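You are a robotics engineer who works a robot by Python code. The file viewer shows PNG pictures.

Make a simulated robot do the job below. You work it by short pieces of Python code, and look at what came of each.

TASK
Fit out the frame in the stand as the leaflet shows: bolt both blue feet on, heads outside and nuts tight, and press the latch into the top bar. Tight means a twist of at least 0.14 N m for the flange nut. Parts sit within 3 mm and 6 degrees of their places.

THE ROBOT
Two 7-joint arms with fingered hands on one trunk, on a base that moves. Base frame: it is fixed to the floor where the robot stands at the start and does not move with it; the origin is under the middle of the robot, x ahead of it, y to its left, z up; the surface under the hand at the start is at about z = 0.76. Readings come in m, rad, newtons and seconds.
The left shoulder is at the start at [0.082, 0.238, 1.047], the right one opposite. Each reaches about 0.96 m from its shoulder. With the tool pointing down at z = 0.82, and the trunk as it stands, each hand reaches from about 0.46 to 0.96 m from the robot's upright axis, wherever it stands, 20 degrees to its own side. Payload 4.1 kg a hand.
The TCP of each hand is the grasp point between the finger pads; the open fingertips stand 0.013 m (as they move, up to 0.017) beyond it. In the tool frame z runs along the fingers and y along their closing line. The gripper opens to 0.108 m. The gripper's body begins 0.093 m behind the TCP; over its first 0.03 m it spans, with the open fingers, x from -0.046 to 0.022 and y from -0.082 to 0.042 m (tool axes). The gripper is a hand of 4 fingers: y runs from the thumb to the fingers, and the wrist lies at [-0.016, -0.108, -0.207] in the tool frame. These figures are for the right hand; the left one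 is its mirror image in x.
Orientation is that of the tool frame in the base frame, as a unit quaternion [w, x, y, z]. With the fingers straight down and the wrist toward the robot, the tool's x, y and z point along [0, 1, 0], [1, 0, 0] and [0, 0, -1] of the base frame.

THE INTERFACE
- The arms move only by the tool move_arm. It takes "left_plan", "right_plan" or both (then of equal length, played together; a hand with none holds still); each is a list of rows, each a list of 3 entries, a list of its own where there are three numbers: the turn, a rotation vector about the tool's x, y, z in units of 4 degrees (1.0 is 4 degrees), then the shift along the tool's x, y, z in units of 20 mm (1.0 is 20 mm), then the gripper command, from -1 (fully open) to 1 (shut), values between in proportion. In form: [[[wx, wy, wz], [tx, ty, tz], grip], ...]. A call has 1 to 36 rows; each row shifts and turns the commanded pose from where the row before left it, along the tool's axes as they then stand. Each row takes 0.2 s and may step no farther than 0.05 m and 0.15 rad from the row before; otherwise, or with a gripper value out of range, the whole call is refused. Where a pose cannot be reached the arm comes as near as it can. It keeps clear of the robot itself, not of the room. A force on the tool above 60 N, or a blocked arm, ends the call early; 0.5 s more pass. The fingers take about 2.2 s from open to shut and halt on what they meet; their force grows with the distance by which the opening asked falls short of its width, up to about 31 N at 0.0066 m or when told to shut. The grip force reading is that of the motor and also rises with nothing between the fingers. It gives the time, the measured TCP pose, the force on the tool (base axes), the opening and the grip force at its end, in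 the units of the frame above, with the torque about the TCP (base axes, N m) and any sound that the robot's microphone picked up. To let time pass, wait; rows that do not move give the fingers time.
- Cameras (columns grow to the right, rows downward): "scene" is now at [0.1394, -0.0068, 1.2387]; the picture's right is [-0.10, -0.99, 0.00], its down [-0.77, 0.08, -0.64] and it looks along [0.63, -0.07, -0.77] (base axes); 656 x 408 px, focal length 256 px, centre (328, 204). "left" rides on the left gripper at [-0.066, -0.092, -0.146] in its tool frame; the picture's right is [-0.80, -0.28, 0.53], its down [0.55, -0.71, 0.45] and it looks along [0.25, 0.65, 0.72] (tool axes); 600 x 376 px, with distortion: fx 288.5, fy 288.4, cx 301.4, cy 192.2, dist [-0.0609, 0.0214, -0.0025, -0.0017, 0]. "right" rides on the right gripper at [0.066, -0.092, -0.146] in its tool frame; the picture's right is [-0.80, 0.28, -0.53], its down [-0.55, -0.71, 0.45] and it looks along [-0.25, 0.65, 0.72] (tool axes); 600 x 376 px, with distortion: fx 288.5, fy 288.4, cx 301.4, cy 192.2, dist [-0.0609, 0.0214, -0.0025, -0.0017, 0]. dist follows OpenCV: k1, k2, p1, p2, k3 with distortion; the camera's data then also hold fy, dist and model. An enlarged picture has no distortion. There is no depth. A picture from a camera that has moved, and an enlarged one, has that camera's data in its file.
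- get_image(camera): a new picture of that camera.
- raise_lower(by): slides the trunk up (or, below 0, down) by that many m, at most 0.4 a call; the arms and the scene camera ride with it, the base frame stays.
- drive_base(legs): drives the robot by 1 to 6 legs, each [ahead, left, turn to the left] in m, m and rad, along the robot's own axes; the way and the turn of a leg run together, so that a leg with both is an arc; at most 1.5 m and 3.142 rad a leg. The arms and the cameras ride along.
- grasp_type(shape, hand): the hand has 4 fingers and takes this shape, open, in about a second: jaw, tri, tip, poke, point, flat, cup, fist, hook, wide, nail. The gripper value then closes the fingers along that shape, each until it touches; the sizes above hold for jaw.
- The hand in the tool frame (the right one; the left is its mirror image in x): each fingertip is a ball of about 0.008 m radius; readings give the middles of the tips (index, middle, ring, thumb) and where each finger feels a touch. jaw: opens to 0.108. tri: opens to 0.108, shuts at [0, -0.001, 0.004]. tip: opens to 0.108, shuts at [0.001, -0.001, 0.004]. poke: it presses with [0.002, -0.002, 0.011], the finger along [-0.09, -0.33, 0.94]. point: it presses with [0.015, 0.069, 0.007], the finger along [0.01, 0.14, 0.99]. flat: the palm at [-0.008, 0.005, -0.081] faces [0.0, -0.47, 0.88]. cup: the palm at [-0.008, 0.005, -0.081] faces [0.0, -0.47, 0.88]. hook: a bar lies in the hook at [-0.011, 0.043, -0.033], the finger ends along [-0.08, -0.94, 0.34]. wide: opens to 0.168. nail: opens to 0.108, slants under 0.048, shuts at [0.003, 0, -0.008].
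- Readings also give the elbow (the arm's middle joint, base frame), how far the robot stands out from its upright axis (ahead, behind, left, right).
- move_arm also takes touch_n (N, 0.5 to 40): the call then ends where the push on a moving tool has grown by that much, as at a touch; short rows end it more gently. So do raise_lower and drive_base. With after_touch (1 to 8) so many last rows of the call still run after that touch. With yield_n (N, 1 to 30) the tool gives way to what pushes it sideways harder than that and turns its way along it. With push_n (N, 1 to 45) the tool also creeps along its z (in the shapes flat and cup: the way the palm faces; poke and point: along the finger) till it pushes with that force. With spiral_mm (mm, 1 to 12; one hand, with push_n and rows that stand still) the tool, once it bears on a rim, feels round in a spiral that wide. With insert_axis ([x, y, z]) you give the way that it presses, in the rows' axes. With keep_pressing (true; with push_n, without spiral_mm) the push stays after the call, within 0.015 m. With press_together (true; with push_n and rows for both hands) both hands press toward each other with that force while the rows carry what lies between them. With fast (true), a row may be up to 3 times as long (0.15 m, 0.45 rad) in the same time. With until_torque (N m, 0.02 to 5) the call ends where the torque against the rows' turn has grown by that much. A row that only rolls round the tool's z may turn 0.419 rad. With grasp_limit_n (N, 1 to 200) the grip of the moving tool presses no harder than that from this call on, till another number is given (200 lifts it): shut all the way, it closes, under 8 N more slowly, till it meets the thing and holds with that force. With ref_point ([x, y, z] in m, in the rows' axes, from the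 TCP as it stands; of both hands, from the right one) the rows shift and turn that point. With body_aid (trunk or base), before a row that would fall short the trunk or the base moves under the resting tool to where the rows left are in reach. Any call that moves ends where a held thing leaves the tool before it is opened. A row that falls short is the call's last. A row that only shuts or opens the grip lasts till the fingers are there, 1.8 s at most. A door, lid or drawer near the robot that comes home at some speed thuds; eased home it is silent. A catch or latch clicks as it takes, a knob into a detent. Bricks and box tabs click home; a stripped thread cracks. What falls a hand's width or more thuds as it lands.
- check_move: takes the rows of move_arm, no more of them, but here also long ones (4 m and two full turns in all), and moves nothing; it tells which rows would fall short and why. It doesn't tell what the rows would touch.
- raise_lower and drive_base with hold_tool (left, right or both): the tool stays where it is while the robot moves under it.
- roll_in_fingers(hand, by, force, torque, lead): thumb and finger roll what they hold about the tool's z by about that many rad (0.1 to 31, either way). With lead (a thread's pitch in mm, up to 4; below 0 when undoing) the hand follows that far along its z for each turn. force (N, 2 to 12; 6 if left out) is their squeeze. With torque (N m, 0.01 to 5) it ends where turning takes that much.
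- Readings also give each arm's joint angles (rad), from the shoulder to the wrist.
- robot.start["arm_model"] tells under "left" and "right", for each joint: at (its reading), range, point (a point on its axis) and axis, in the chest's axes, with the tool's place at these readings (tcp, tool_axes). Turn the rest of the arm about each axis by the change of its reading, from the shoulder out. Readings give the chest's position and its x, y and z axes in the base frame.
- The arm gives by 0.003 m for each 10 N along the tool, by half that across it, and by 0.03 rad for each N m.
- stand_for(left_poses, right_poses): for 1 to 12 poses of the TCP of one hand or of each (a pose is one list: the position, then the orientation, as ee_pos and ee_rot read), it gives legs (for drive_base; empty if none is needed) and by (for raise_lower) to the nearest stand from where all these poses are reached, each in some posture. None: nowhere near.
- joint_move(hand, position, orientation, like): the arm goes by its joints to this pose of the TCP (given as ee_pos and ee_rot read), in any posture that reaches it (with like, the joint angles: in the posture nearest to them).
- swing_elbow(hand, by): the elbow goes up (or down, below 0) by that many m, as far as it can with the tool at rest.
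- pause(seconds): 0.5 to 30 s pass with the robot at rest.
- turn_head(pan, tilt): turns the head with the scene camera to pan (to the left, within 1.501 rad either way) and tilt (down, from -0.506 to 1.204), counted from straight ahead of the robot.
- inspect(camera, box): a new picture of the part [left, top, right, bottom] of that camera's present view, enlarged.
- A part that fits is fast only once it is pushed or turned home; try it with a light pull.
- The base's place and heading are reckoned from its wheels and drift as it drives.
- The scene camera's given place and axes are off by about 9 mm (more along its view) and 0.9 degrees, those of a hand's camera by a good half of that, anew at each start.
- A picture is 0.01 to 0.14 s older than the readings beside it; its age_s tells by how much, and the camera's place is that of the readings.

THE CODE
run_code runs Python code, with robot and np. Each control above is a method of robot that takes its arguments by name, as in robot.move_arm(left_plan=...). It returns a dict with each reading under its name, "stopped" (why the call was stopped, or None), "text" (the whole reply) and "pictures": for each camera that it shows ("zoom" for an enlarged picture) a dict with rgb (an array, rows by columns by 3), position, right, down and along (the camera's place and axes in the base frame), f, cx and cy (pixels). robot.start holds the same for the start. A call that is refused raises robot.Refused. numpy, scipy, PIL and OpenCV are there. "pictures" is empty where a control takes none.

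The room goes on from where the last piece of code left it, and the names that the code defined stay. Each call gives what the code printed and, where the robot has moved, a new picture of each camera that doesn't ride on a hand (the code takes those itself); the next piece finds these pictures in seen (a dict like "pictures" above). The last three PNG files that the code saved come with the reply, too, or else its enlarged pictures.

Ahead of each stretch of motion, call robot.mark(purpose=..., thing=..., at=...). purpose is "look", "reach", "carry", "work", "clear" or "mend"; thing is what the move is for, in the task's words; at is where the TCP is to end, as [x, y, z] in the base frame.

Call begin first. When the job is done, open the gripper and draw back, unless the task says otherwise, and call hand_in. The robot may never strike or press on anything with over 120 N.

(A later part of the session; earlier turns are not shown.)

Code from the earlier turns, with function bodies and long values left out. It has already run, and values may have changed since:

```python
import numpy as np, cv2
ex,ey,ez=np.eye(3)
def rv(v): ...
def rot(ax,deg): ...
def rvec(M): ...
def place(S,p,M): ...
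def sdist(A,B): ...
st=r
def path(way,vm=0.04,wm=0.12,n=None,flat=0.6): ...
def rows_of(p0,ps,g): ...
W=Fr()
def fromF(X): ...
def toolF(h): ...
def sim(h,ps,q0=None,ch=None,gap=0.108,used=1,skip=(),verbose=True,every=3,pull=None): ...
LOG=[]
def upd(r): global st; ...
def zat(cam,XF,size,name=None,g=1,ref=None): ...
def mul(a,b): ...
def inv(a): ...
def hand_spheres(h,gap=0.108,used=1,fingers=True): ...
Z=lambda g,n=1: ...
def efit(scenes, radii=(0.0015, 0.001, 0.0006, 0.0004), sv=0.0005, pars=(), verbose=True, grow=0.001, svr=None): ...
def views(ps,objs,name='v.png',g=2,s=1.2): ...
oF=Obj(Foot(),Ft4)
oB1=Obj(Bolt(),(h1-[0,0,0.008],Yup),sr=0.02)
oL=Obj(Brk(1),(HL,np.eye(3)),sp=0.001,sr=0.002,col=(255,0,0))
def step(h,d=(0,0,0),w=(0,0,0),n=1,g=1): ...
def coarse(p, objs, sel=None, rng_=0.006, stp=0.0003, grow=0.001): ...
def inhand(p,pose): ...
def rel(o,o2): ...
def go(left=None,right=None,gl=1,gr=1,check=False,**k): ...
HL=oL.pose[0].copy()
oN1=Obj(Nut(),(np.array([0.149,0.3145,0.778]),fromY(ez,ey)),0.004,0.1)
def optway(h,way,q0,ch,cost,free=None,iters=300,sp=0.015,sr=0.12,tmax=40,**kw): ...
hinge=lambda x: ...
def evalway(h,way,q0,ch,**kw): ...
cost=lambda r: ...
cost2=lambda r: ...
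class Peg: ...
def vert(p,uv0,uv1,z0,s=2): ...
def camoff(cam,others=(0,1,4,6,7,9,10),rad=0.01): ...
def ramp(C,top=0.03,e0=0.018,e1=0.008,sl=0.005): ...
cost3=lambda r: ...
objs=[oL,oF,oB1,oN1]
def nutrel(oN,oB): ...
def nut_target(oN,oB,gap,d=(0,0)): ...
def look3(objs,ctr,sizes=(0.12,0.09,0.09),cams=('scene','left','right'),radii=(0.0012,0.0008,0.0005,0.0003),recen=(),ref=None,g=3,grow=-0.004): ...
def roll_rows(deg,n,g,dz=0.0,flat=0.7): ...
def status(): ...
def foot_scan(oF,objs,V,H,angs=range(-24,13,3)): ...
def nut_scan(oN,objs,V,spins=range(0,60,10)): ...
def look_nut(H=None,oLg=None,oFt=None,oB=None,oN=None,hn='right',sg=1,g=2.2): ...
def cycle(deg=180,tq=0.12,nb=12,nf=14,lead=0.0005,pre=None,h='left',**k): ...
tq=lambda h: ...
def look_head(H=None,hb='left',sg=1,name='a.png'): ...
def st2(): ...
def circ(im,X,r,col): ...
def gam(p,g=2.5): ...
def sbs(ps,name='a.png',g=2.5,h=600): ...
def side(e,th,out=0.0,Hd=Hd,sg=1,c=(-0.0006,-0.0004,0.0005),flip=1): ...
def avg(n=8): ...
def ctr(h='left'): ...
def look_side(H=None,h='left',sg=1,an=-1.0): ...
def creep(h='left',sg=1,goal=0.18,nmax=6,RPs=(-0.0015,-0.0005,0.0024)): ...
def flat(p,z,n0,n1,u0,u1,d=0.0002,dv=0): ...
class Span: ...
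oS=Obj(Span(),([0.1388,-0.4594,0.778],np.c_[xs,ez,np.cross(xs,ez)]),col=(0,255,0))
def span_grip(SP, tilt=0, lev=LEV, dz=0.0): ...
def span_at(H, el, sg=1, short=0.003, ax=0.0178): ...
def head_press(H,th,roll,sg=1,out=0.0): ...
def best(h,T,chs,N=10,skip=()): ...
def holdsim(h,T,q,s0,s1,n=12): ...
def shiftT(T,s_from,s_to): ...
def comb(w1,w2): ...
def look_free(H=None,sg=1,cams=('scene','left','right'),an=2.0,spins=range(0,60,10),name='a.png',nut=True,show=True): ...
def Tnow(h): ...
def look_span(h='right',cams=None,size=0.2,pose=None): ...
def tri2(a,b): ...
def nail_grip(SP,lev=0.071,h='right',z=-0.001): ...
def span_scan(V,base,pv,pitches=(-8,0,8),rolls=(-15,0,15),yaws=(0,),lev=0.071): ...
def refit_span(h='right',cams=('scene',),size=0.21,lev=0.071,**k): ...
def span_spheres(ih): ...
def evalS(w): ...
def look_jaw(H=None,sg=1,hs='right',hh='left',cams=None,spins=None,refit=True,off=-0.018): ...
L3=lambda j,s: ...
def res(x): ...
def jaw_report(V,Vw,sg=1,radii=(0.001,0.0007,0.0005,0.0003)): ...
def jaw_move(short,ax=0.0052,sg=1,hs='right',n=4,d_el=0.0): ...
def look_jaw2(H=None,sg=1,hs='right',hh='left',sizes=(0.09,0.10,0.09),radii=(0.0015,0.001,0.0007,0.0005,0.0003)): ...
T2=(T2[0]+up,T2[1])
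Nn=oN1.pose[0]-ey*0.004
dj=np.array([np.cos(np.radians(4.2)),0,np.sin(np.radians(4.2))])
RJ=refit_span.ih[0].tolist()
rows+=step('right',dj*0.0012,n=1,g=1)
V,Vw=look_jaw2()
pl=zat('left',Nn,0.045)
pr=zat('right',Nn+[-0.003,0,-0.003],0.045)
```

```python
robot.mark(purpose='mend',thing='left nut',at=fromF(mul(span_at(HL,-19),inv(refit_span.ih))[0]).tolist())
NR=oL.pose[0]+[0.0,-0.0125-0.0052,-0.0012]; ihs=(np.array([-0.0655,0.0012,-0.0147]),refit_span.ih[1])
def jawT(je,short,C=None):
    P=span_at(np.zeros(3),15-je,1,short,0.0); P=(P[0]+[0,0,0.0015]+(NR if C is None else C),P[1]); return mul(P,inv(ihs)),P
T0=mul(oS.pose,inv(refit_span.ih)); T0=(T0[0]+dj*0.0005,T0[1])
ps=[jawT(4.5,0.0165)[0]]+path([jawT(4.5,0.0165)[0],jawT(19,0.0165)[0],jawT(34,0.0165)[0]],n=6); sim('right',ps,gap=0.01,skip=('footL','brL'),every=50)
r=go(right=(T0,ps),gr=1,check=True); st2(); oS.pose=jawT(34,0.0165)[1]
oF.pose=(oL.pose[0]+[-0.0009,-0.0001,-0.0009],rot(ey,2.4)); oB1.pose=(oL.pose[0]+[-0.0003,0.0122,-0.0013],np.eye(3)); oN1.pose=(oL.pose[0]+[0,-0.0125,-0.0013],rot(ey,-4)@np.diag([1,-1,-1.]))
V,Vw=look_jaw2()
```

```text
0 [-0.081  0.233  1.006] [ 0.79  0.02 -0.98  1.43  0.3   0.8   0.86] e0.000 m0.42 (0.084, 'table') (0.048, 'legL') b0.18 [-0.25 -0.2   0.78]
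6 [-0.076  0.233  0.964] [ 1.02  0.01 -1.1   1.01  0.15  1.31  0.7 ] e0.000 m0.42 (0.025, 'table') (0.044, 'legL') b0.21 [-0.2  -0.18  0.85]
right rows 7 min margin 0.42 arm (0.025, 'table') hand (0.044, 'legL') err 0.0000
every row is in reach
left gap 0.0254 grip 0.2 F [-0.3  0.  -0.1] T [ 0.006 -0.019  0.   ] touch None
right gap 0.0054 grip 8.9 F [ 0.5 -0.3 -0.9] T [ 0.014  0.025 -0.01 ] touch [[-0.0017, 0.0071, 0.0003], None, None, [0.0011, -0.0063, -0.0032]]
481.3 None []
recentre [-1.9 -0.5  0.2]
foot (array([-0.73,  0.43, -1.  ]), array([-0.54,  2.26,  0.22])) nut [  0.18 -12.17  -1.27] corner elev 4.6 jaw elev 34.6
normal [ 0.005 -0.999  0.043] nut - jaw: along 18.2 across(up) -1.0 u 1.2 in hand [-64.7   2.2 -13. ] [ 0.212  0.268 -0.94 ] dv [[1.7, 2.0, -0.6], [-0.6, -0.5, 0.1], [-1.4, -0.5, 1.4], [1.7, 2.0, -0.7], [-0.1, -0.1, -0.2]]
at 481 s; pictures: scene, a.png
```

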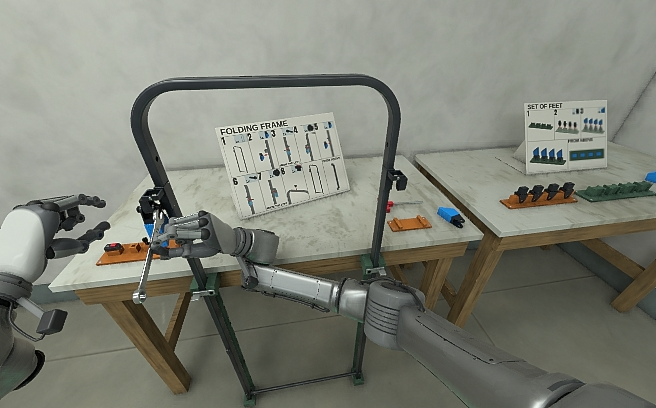

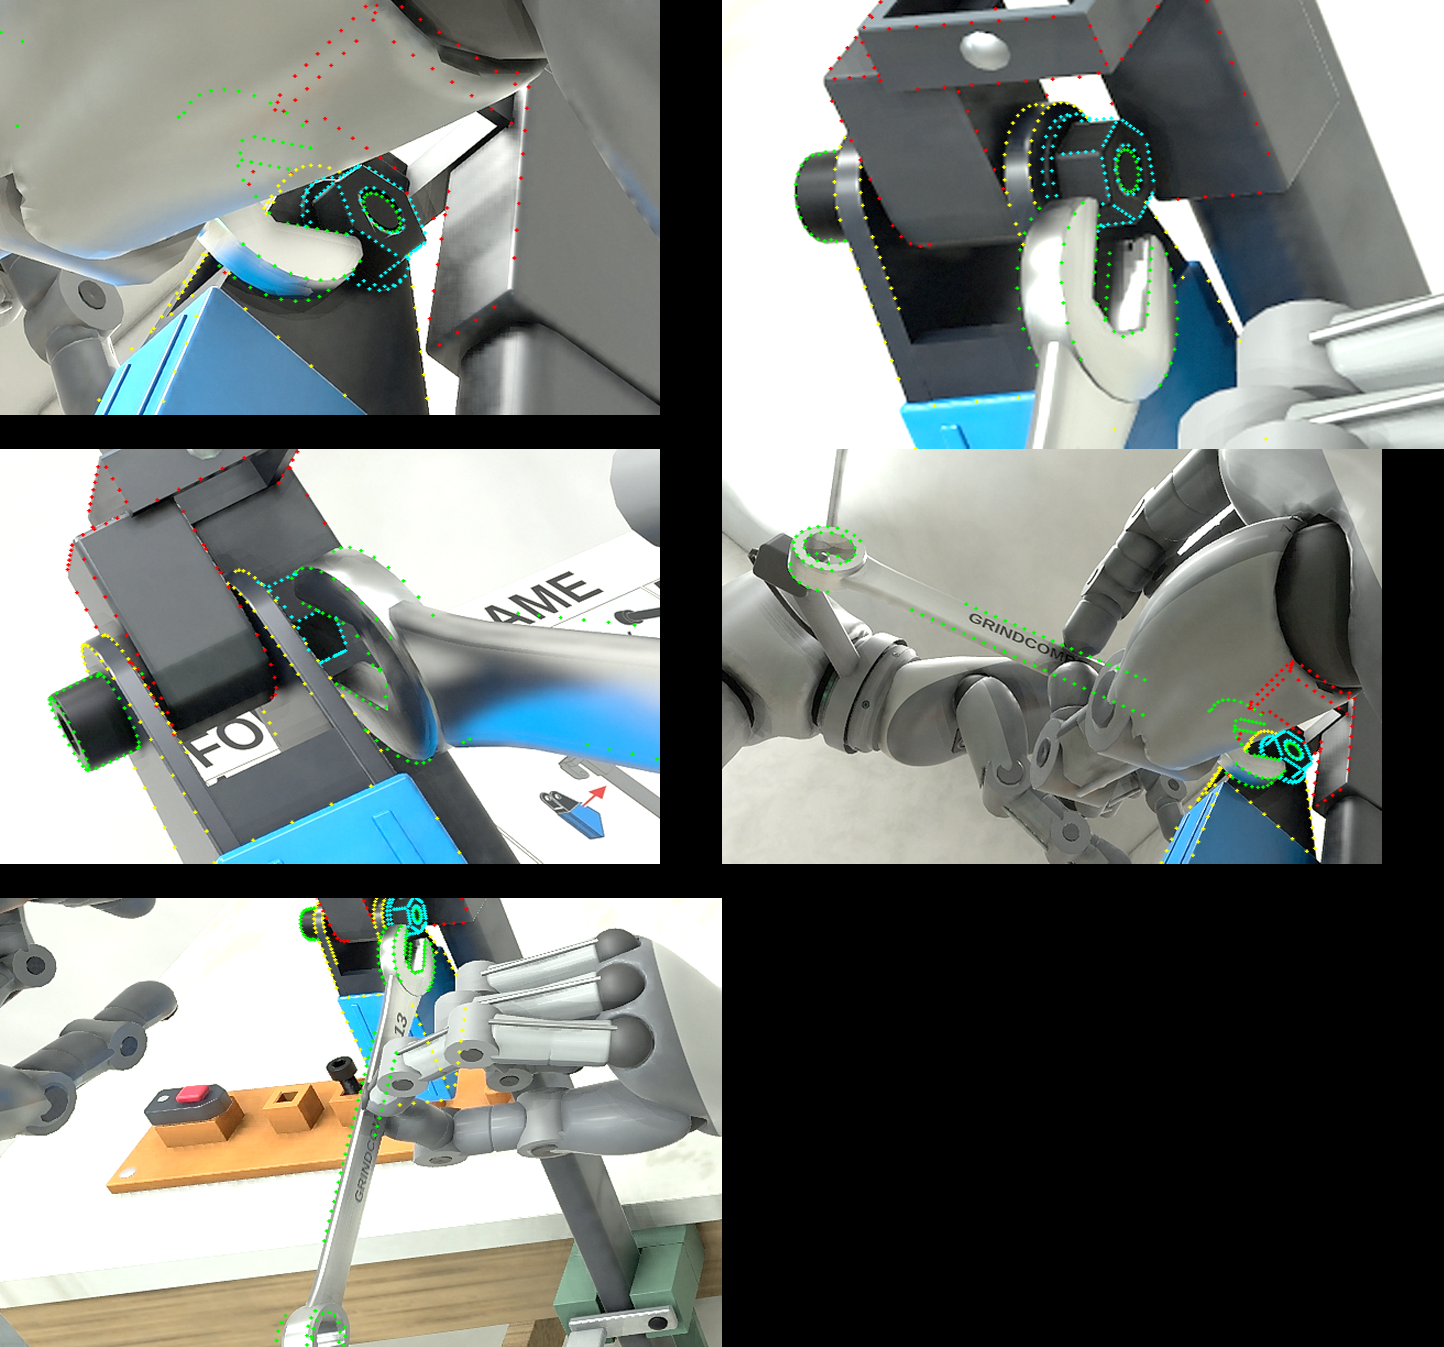

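```python
def dirs_(je): a=np.radians(je); return np.array([np.cos(a),0,np.sin(a)]),np.array([-np.sin(a),0,np.cos(a)])
dj,du=dirs_(34.6)
rows=step('right',dj*0.003-du*0.001+[0,0.0005,0],n=1,g=1)+step('right',dj*0.011,n=5,g=1)
upd(robot.move_arm(right_plan=rows,touch_n=2.5)); st2()
oS.pose=(oS.pose[0]-du*0.001+[0,0.0005,0]+dj*(0.014 if not st['stopped'] else 0.007),oS.pose[1]); V,Vw=look_jaw2()
ps_=zat('scene',Nn,0.05); pr=zat('right',Nn+[-0.003,0,-0.003],0.045); sbs([ps_,pr],'b.png',2.2,450)
```

```text
left gap 0.0254 grip 0.1 F [-0.4  0.7 -0.2] T [0.038 0.011 0.07 ] touch None
right gap 0.0054 grip 8.8 F [-0.4 -0.4 -0.8] T [-0.033 -0.03  -0.02 ] touch [[-0.0024, 0.007, -0.0005], None, None, [0.0004, -0.0061, -0.0031]]
483.0 None []
recentre [1.4 0.5 0.8]
foot (array([-0.88,  0.39, -0.99]), array([-0.82,  2.01, -0.09])) nut [ -0.13 -12.04  -1.5 ] corner elev 4.6 jaw elev 34.7
normal [ 0.008 -0.999  0.047] nut - jaw: along 2.2 across(up) -0.2 u 0.0 in hand [-65.2   2.  -12.8] [ 0.206  0.27  -0.941] dv [[3.2, 0.6, 0.8], [-0.6, -0.2, -0.2], [-1.7, -0.4, 1.2], [3.4, 1.0, 1.1], [-0.3, 0.0, -0.4]]
at 483 s; pictures: scene, a.png, b.png
```

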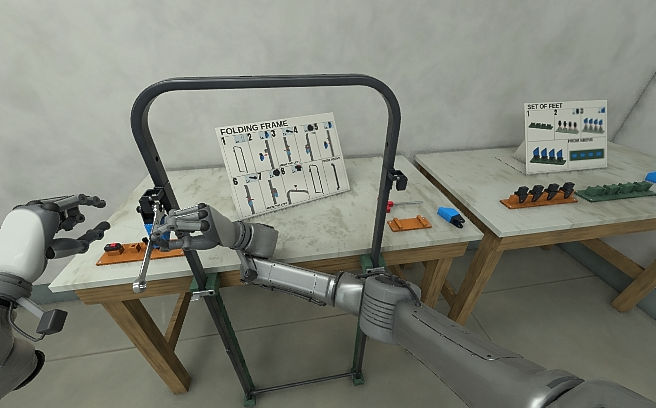

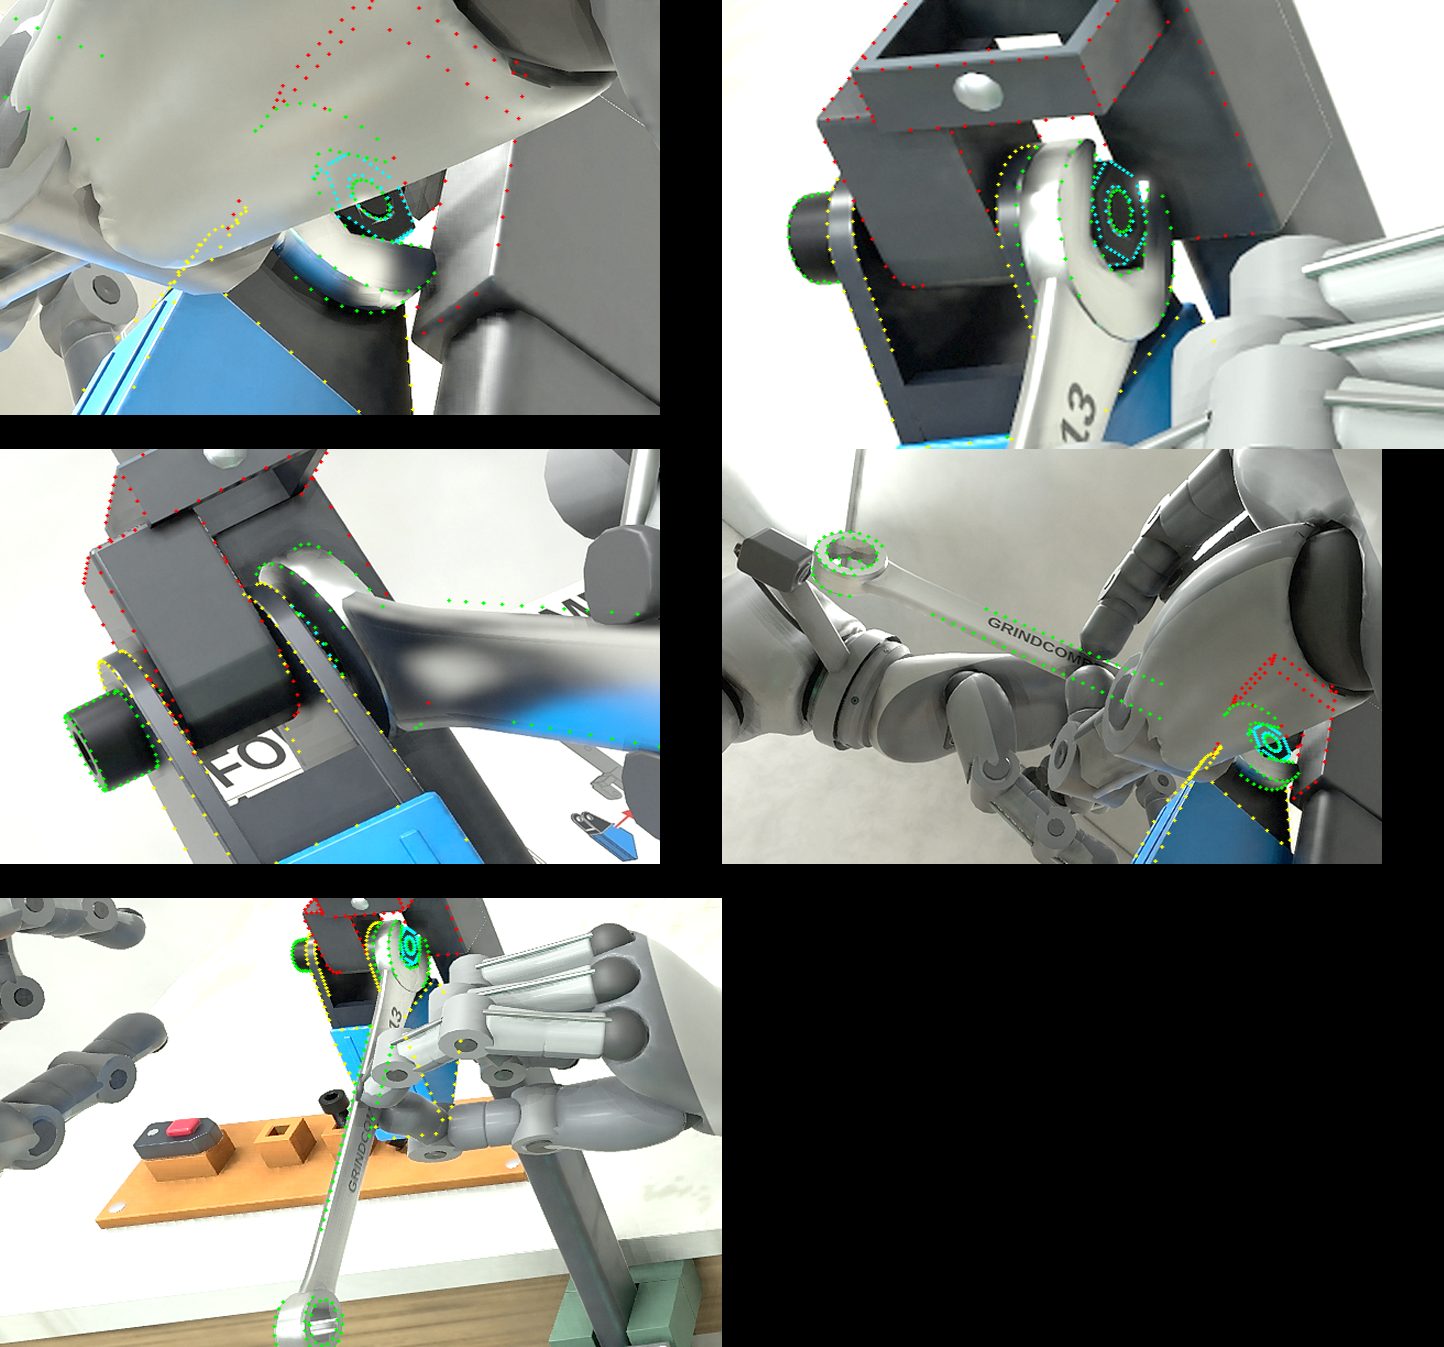

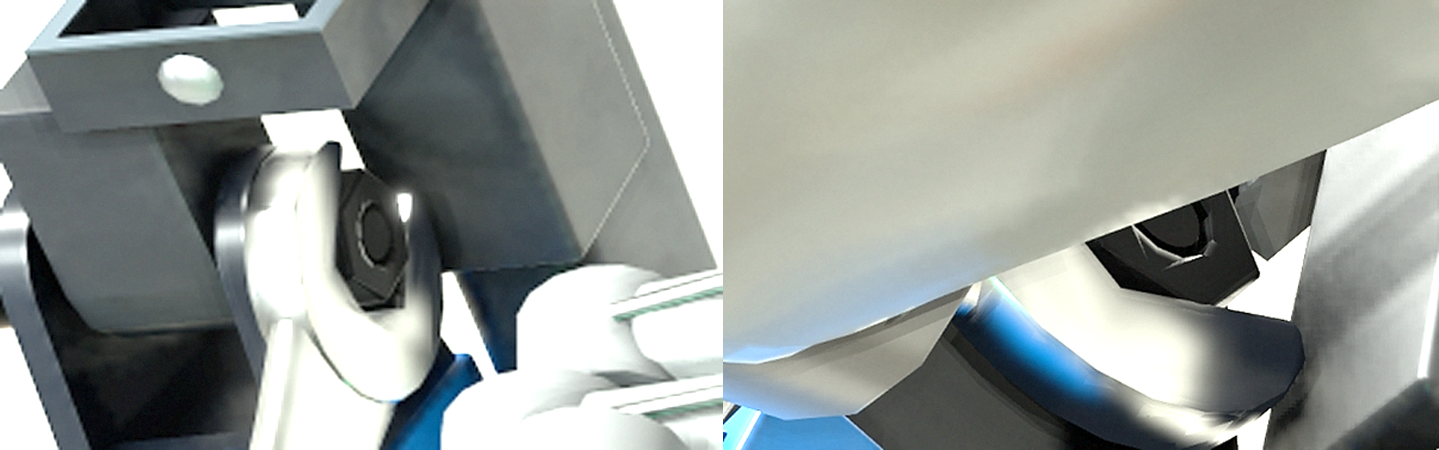

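```python
TL0=Tnow('left'); TL0=(TL0[0]-V[2]['dv'],TL0[1]); TpW=head_press(oL.pose[0],10,155,out=0.011)
ps=path([TL0,TpW],wm=0.135); sim('left',ps,gap=0.005,skip=('footL','brL'),every=50)
robot.mark(purpose='reach',thing='left bolt head',at=fromF(TpW[0]).tolist())
r=go(left=(TL0,ps),gl=1,check=True,grasp_limit_n=8); st2(); print(st['left_fingertips'])
def look_top(H=None,h='left',sg=1):
    H=HL if H is None else H; oLg,oFt,oB,oN=objs; oN.fit=False
    V=[zat('scene',H+[0,0.012*sg,0],0.11),zat(h,H+[0,0.012*sg,0],0.11)]
    for p in V: p['sv']=0.001 if p['cam']=='scene' else 0.002; p['dv0'],sc=coarse(p,objs,[oLg,oFt],rng_=0.005)
    efit([(V,objs)],grow=-0.004,verbose=False); oN.fit=True; views(V,objs,'a.png',g=2.2,s=1.1)
    top=(oB.pose[0]+oB.pose[1][:,1]*0.008,np.eye(3)); ih=inhand(V[1],top)[0]; print('foot',rel(oFt,oLg),'head',((oB.pose[0]-oLg.pose[0])*1000).round(2),'top in hand',(ih*1000).round(1)); return V,ih
V2,iht=look_top()
```

```text
0 [-0.008  0.33   0.996] [-0.12  1.04 -0.01  2.28 -0.59 -0.43  1.65] e0.000 m0.23 (0.151, 'footL') (0.08, 'legL') b0.30 [-0.49  0.56  0.85]
11 [-0.001  0.293  0.995] [ 0.19  0.83 -0.08  1.66 -0.11  0.87  1.84] e0.000 m0.85 (0.091, 'table') (0.042, 'legL') b0.29 [-0.39  0.51  0.8 ]
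left rows 12 min margin 0.23 arm (0.091, 'table') hand (0.042, 'legL') err 0.0001
every row is in reach
left gap 0.0 grip 7.9 F [0.7 0.2 0.2] T [-0.006  0.019 -0.04 ] touch None
right gap 0.0048 grip 9.0 F [ 0.  -0.1 -1.2] T [-0.004 -0.022  0.04 ] touch [[-0.0018, 0.007, 0.0], None, None, [0.0003, -0.0062, -0.0015]]
486.7 None []
[[-0.003, 0.0041, 0.0042], [0.0092, -0.002, -0.0642], [0.027, -0.0044, -0.0708], [-0.001, -0.0068, 0.003]]
foot (array([-0.65,  0.45, -1.27]), array([-0.59,  2.06, -0.14])) head [ 0.18 12.8  -1.61] top in hand [-0.4 -0.9 17.4]
at 487 s; pictures: scene, a.png
```

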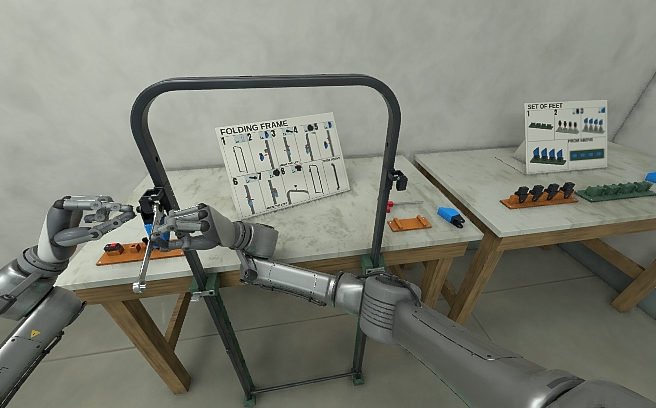

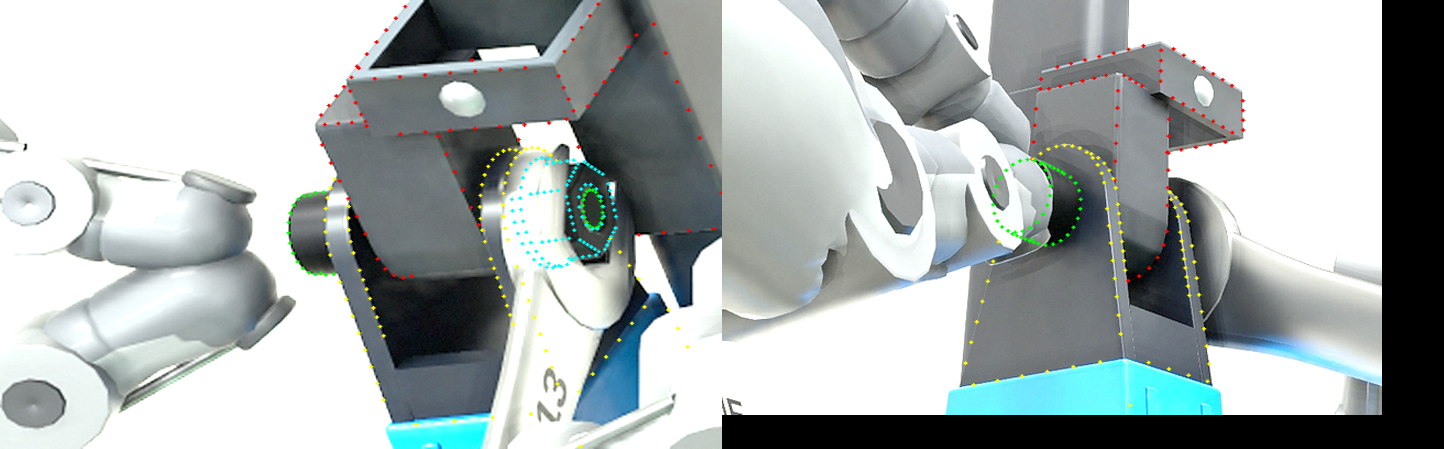

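```python
M=toolF('left')[1]; d=M@(iht-np.array([-0.002,-0.0013,0.010])); print((d*1000).round(1))
robot.mark(purpose='work',thing='left nut',at=fromF(jawT(10,0.002)[0][0]).tolist())
L=step('left',d,n=2,g=1)+step('left',(0,-0.014,0),n=4,g=1)+Z(1,2); Rr=Z(1,2)+step('right',(0,-0.0012,0),n=1,g=1)+step('right',(0,-0.0014,0),n=3,g=1)+Z(1,2)
upd(robot.move_arm(left_plan=L,right_plan=Rr)); st2(); print(st['left_fingertips'],st['right_mean force'])
oF.pose=(oF.pose[0]+[0,-0.0013,0],oF.pose[1]); oB1.pose=(oB1.pose[0]+[0,-0.0013,0],oB1.pose[1]); oN1.pose=(oN1.pose[0]+[0,-0.0013,0],oN1.pose[1]); oS.pose=(oS.pose[0]+[0,-0.0013,0],oS.pose[1])
V,Vw=look_jaw2()
```

```text
[ 2.9 -7.  -0.3]
left gap 0.0 grip 8.1 F [-0.9 25.2  0.1] T [ 0.1   -0.023 -0.1  ] touch [None, None, None, [-0.001, -0.0054, 0.0076]]
right gap 0.0049 grip 9.5 F [ 0.5  0.1 -0.3] T [-0.045 -0.024  0.02 ] touch [[-0.002, 0.0069, 0.0004], None, None, [0.0006, -0.0056, -0.0024]]
489.9 None []
[[-0.0016, 0.0039, 0.0045], [0.0092, -0.002, -0.0642], [0.027, -0.0044, -0.0708], [-0.001, -0.0068, 0.003]] [-0.29, 0.06, -0.48]
recentre [-1.4  0.1 -0.4]
foot (array([-0.48, -1.14, -0.96]), array([-0.73,  1.64, -0.11])) nut [  0.25 -13.56  -1.34] corner elev 8.0 jaw elev 34.6
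normal [ 0.015 -1.     0.023] nut - jaw: along 4.1 across(up) -0.1 u -0.3 in hand [-64.9   2.1 -12.6] [ 0.208  0.243 -0.947] dv [[3.0, 1.8, -0.7], [-0.2, -0.4, -0.1], [-0.5, -2.1, 0.7], [2.8, 1.3, -1.5], [0.1, -0.2, -0.2]]
at 490 s; pictures: scene, a.png
```

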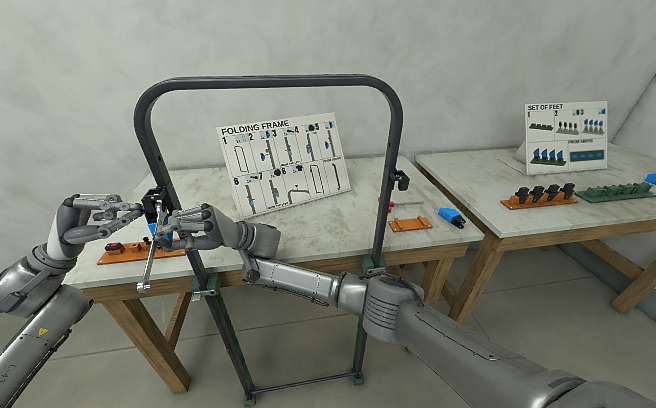

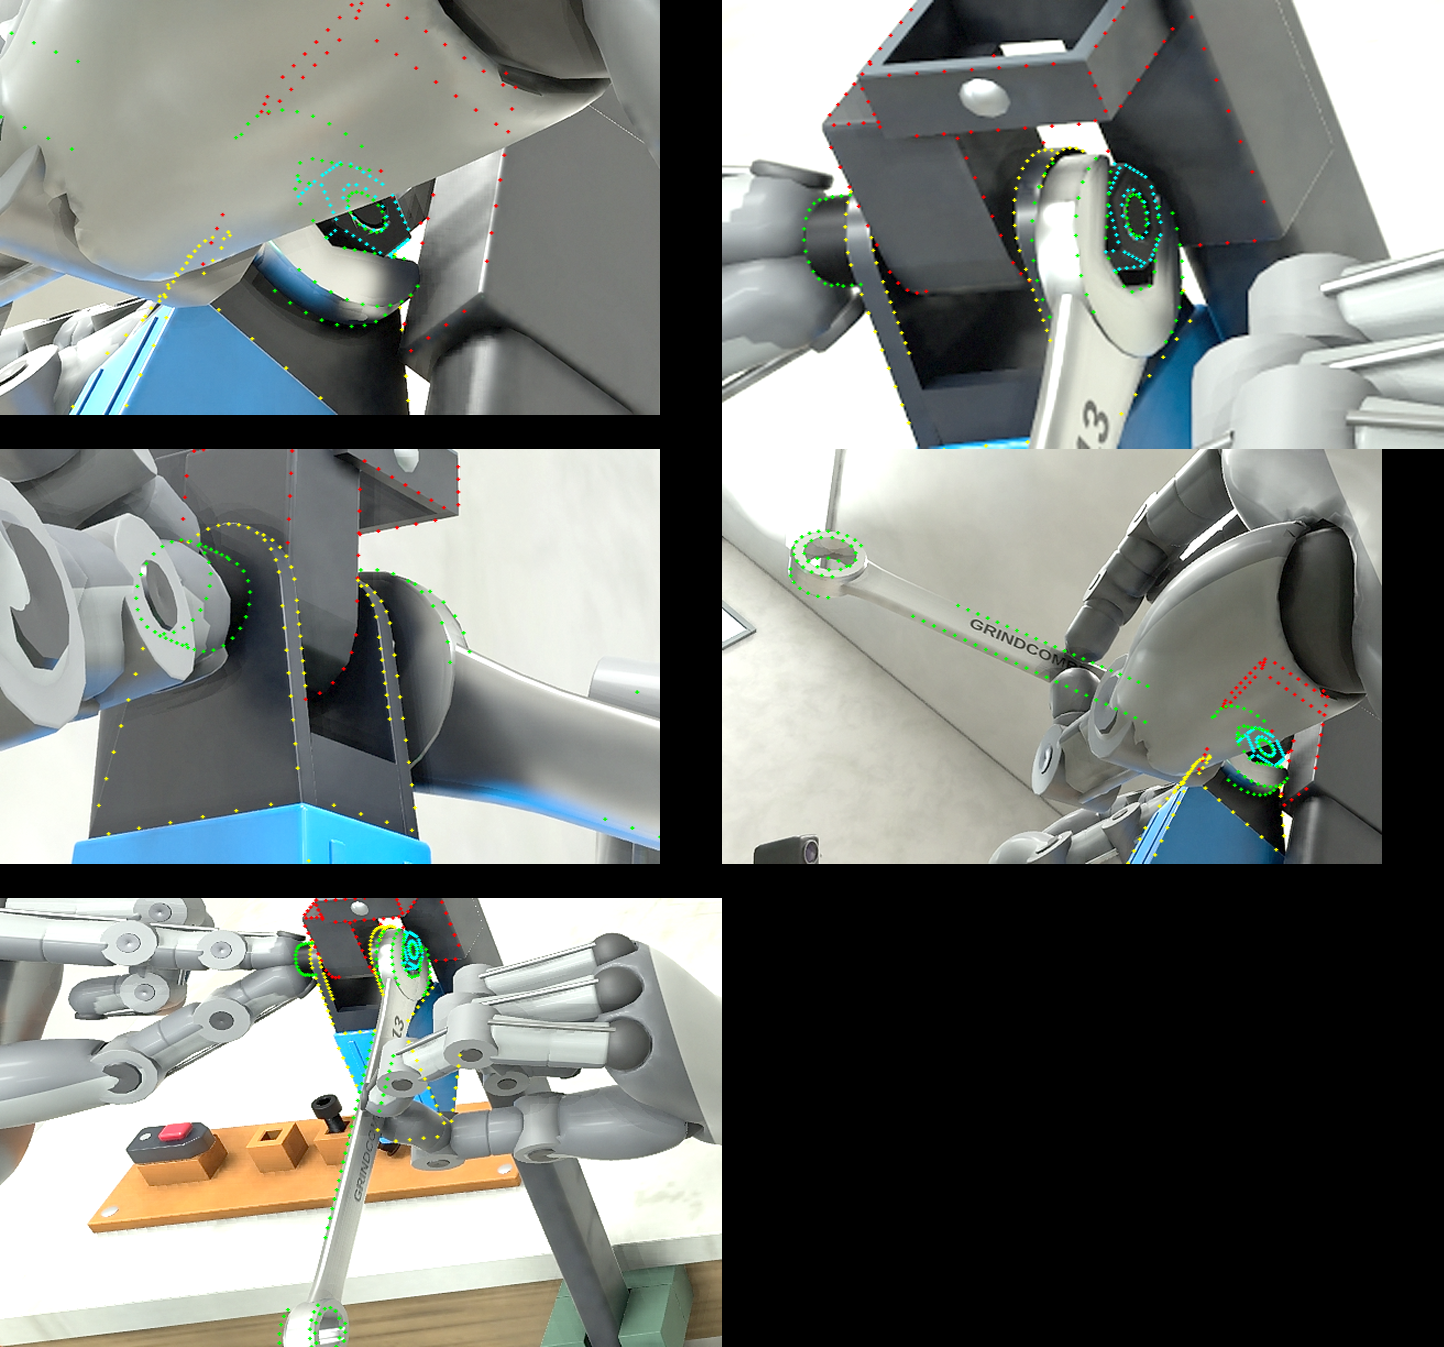

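```python
def stroke(deg,hs='right',hh='left',sg=1,short=0.004,n=None,base=(0,0,-0.75),still=3):
    ih=refit_span.ih; a=np.radians(15); RPn=ih[0]+ih[1]@np.array([np.cos(a),0,-np.sin(a)])*short
    rows=step(hs,w=sg*ey*np.radians(deg),n=n or max(2,int(abs(deg)/3.5)),g=1)+Z(1,still)
    upd(robot.move_arm(**{hs+'_plan':rows},ref_point=RPn.tolist())); st2()
    Fm=np.array(st.get(hs+'_mean force',st[hs+'_force']))@W.R-base; r=-toolF(hs)[1]@RPn; Tt=np.array(st[hs+'_torque'])@W.R
    T=-sg*(Tt+np.cross(r,Fm))[1]; print('mean F',Fm.round(2),'twist %.3f (force only %.3f)'%(T,-sg*np.cross(r,Fm)[1]),'holder',round(tq(hh),3),[l for l in st['text'].split('\n') if 'sound' in l or 'heard' in l])
    Rm=rot(ey,sg*deg); c=oN.pose[0] if False else objs[3].pose[0]; oS.pose=(c+Rm@(oS.pose[0]-c),Rm@oS.pose[1]); return T
def snaps(H=None,sg=1,hh='left',name='b.png'):
    H=HL if H is None else H
    sbs([zat('scene',H+[0,-0.008*sg,-0.005],0.08),zat(hh,H+[0,0,-0.02],0.14)],name,2.2,450)
T=stroke(14); snaps()
```

```text
left gap 0.0 grip 8.0 F [-2.4 23.3 -0.1] T [ 0.074  0.032 -0.1  ] touch [None, None, None, [-0.0015, -0.004, 0.0065]]
right gap 0.0053 grip 8.5 F [ 2.3  0.5 -1.9] T [-0.011 -0.034 -0.01 ] touch [[-0.002, 0.0069, 0.0005], None, None, [0.0013, -0.0065, -0.0024]]
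491.8 None []
mean F [2.84 0.18 0.16] twist 0.049 (force only 0.014) holder 0.032 []
at 492 s; pictures: scene, b.png
```

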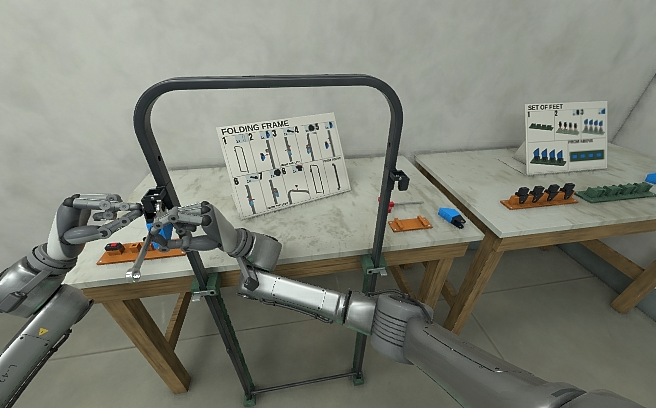

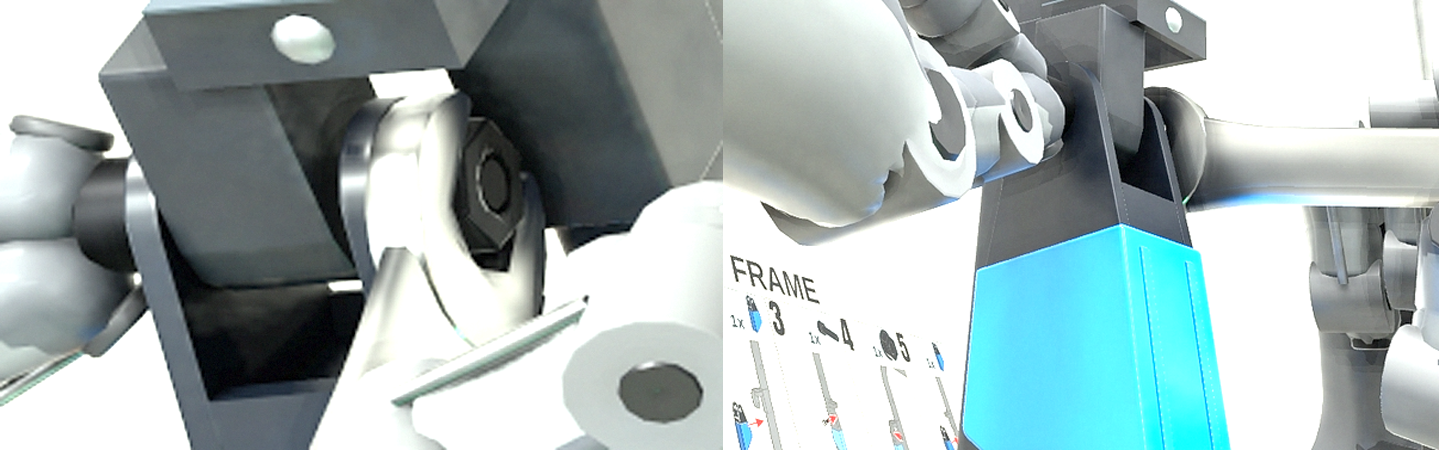

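```python
oN1.pose=(oN1.pose[0],rot(ey,8)@oN1.pose[1]); V,Vw=look_jaw2(); print(st['text'][:900])
```

```text
recentre [-1.3 -0.5  0.9]
foot (array([-0.66, -1.08, -0.31]), array([ 0.75,  1.69, -0.56])) nut [  0.93 -13.4   -1.11] corner elev -2.7 jaw elev 20.8
normal [ 0.018 -1.    -0.004] nut - jaw: along 4.5 across(up) -1.3 u 0.5 in hand [-66.9   2.8 -13.8] [ 0.215  0.227 -0.95 ] dv [[4.2, -0.4, -0.6], [-0.3, 0.1, -0.1], [-1.4, -1.5, 0.8], [4.8, 0.5, 0.1], [-0.3, 0.1, -0.1]]
t: 491.8
left_ee_pos: [0.4856, 0.362, 0.9948]
left_ee_rot: [0.681, 0.697, 0.119, -0.19]
left_force: [4.3, 23.0, -0.1]
left_mean force: [4.94, 23.09, -0.11]
left_torque: [0.08, 0.01, -0.1]
left_finger_gap: 0.0
left_grip_force: 8.0
left_shape: tip
left_fingertips: [[-0.0016, 0.0039, 0.0045], [0.0092, -0.002, -0.0642], [0.027, -0.0044, -0.0708], [-0.001, -0.0068, 0.003]]
left_touch: [-, -, -, [-0.0015, -0.004, 0.0065]]
left_joint angles: [0.192, 0.827, -0.094, 1.717, -0.113, 0.81, 1.824]
left_elbow: [0.1725, 0.6897, 0.7954]
right_ee_pos: [0.4063, 0.3351, 0.9861]
right_ee_rot: [0.058, -0.033, 0.63, 0.774]
right_force: [2.3, -0.2, -1.9]
right_mean force: [2.78, -0.63, -0.59]
right_torque: [-0.02, -0.03, -0.01]
right_finger_gap: 0.0053
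right_grip_force: 8.5
right_shape: nail
right_fingertips: [[0.0028, 0.0097, -0.0072], [-0.0088, -0.002, -0.063], [-0.0262, -0.005, -0.0711], [0.0026, -0.0118, -
at 492 s; pictures: a.png
```

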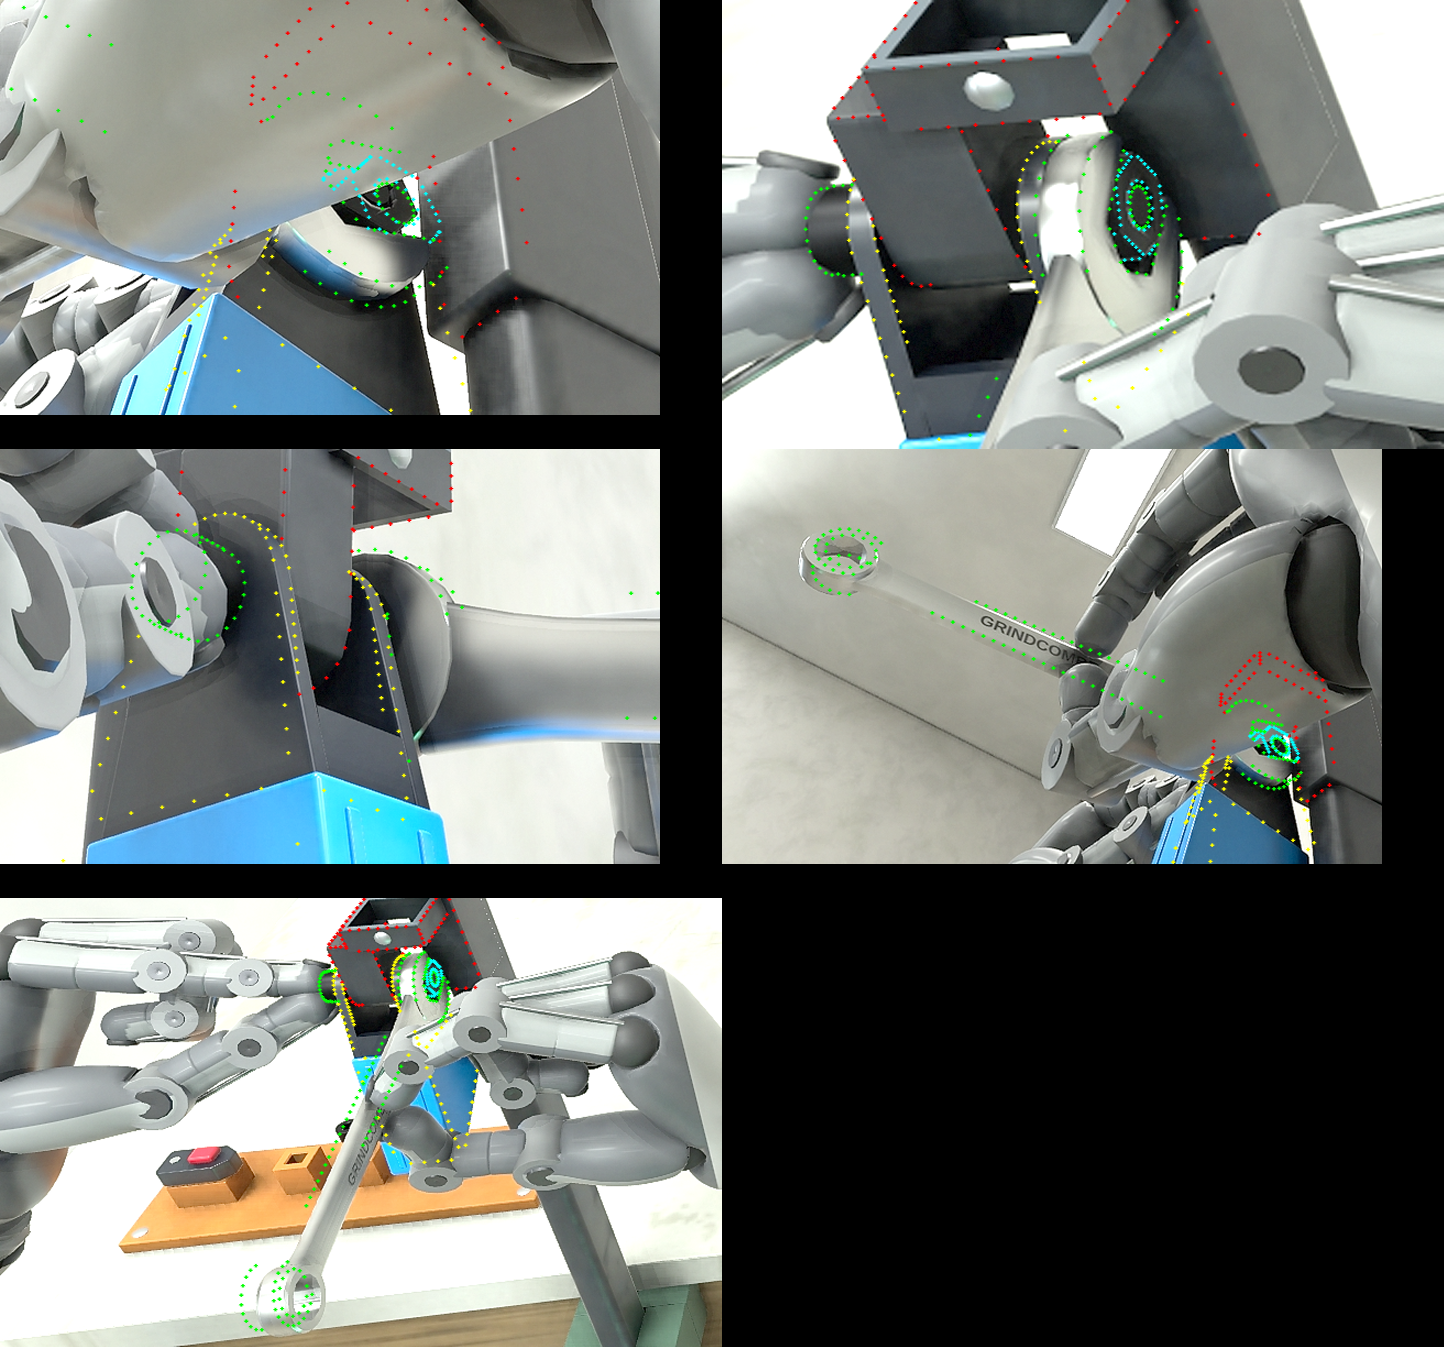

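```python
sock1=None
TL0=toolF('left'); AL0=(TL0[0]+[0.0,-0.0085,0],TL0[1]); Hc=oL.pose[0]
Mb=head_press(Hc,28,168)[1]; fa=np.radians(9.5); face=Hc+rot(ey,9.5)@np.array([-0.015,0.003,-0.062]); nb=rot(ey,9.5)@(-ex)
Tb=(face+nb*(0.0085+0.004)-Mb@np.array([-0.002,-0.0013,0.0035]),Mb); print(Tb[0],Mb.round(2))
w=[AL0,(TL0[0]+[-0.002,0.014,-0.002],TL0[1]),(Tb[0]+[-0.006,0.028,0.018],rv(0.7*rvec(Mb@TL0[1].T))@TL0[1]),Tb]
psL=path(w,vm=0.014,wm=0.1); n=len(psL); print(n); sim('left',psL,gap=0.0,skip=('footL','brL'),every=50)
TRn=toolF('right'); print('to right hand',sdist(place(hand_spheres('left',0.0),*Tb),place(np.vstack([hand_spheres('right',0.01),span_spheres(refit_span.ih)]),*TRn)))
Rr=step('right',(0.0012,0.0013,0),n=3,g=1)+Z(1,n-3)
robot.mark(purpose='reach',thing='left foot',at=fromF(Tb[0]).tolist())
upd(robot.move_arm(left_plan=rows_of(AL0,psL,1),right_plan=Rr)); st2()
sbs([zat('scene',HL+[0,0,-0.03],0.18),zat('left',HL+[0,0.01,-0.025],0.16)],'b.png',2.2,450); sock1=zat('left',HL+[0,0.018,0],0.05); sbs([sock1],'a.png',3,500)
```

```text
[-0.0351  0.2587  0.9397] [[ 0.86  0.18  0.47]
 [ 0.46  0.1  -0.88]
 [-0.21  0.98  0.  ]]
10
0 [0.001 0.277 0.995] [ 0.2   0.82 -0.1   1.71 -0.12  0.81  1.82] e0.000 m0.81 (0.093, 'table') (0.026, 'legL') b0.29 [-0.39  0.51  0.79]
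9 [-0.035  0.259  0.94 ] [ 0.01  0.59  0.    1.86 -0.29  0.74  1.48] e0.000 m0.66 (0.119, 'clL') (0.039, 'legL') b0.22 [-0.46  0.45  0.72]
left rows 10 min margin 0.66 arm (0.092, 'table') hand (0.026, 'legL') err 0.0001
to right hand 0.027677883811943603
left gap 0.0 grip 7.7 F [-0.3  0.6 -0.3] T [0.045 0.024 0.04 ] touch None
right gap 0.0054 grip 8.9 F [-0.4  0.6 -0.4] T [ 0.011 -0.038 -0.05 ] touch [[-0.0021, 0.0068, -0.0005], None, None, [0.002, -0.0071, -0.0015]]
495.1 None []
at 499 s; pictures: scene, b.png, a.png
```

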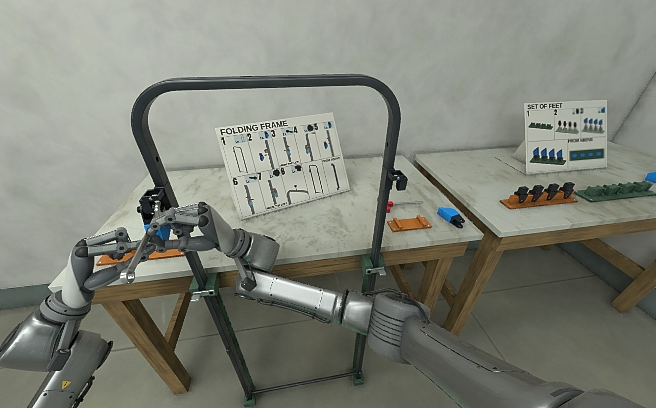

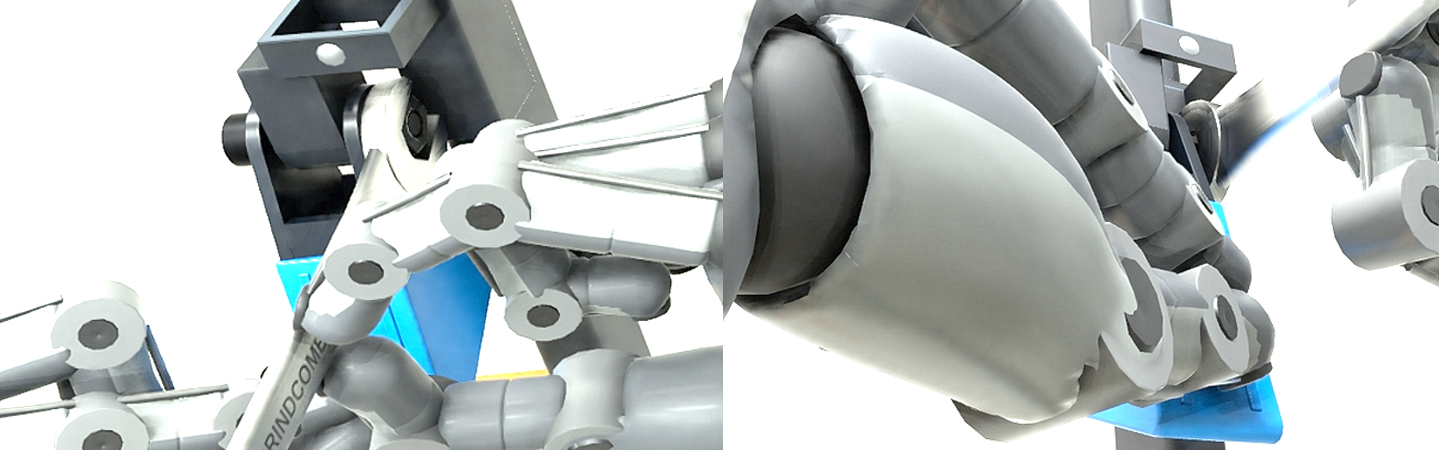

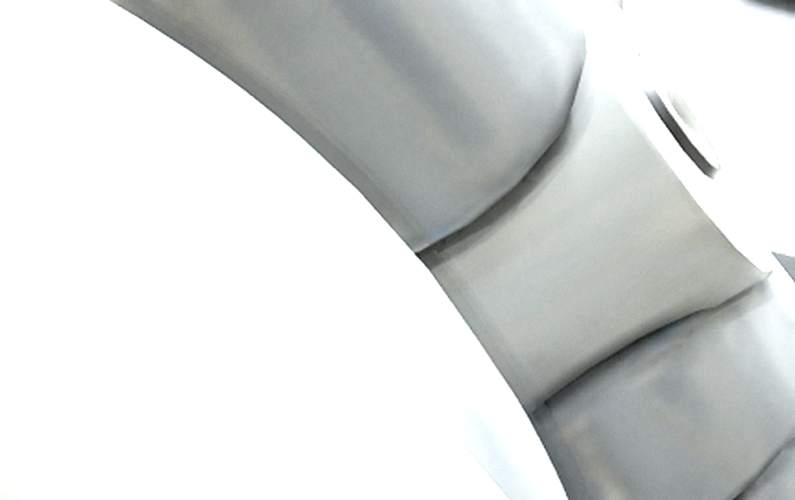

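```python
robot.mark(purpose='work',thing='left nut',at=fromF(jawT(5,0.003)[0][0]).tolist())
upd(robot.move_arm(left_plan=step('left',(0.006,0,0),n=2,g=1)+Z(1,2),right_plan=Z(1,4))); st2(); print('means',np.array(st['left_mean force'])@W.R,np.array(st['right_mean force'])@W.R)
def hold_tq(hh='left',sg=1):
    Fv=np.array(st[hh+'_force'])@W.R; Fm=np.array(st.get(hh+'_mean force',st[hh+'_force']))@W.R; r=toolF(hh)[0]-objs[0].pose[0]; Tt=np.array(st[hh+'_torque'])@W.R
    print('holder mean F',Fm.round(2),'twist on foot %.3f (inst %.3f)'%(sg*(Tt+np.cross(r,Fm))[1],sg*(Tt+np.cross(r,Fv))[1]))
T=stroke(9,base=(0,0,-0.6)); hold_tq()
sbs([zat('scene',HL+[0,0,-0.03],0.18),zat('scene',HL+[0,-0.008,-0.005],0.08)],'b.png',2.2,450)
```

```text
left gap 0.0 grip 8.4 F [-1.9  0.1 -0.4] T [-0.032  0.001 -0.01 ] touch None
right gap 0.0058 grip 8.9 F [ 1.2 -0.3 -1.4] T [-0.012 -0.066 -0.03 ] touch [[-0.0023, 0.007, 0.0001], None, None, [0.0017, -0.0077, -0.0017]]
500.5 None []
means [-1.3313  0.025  -0.2   ] [ 1.4656  0.0145 -1.18  ]
left gap 0.0 grip 7.7 F [-2.2 -0.1 -0.3] T [-0.032  0.001 -0.04 ] touch None
right gap 0.0059 grip 9.3 F [ 0.2 -0.1 -2. ] T [-0.038 -0.011 -0.01 ] touch [[-0.0022, 0.0068, 0.0002], None, None, [0.0015, -0.0073, -0.0028]]
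502.3 None []
mean F [ 0.68  0.46 -1.61] twist 0.126 (force only 0.115) holder 0.001 []
holder mean F [-2.21 -0.14  0.17] twist on foot 0.128 (inst 0.111)
at 505 s; pictures: scene, b.png
```

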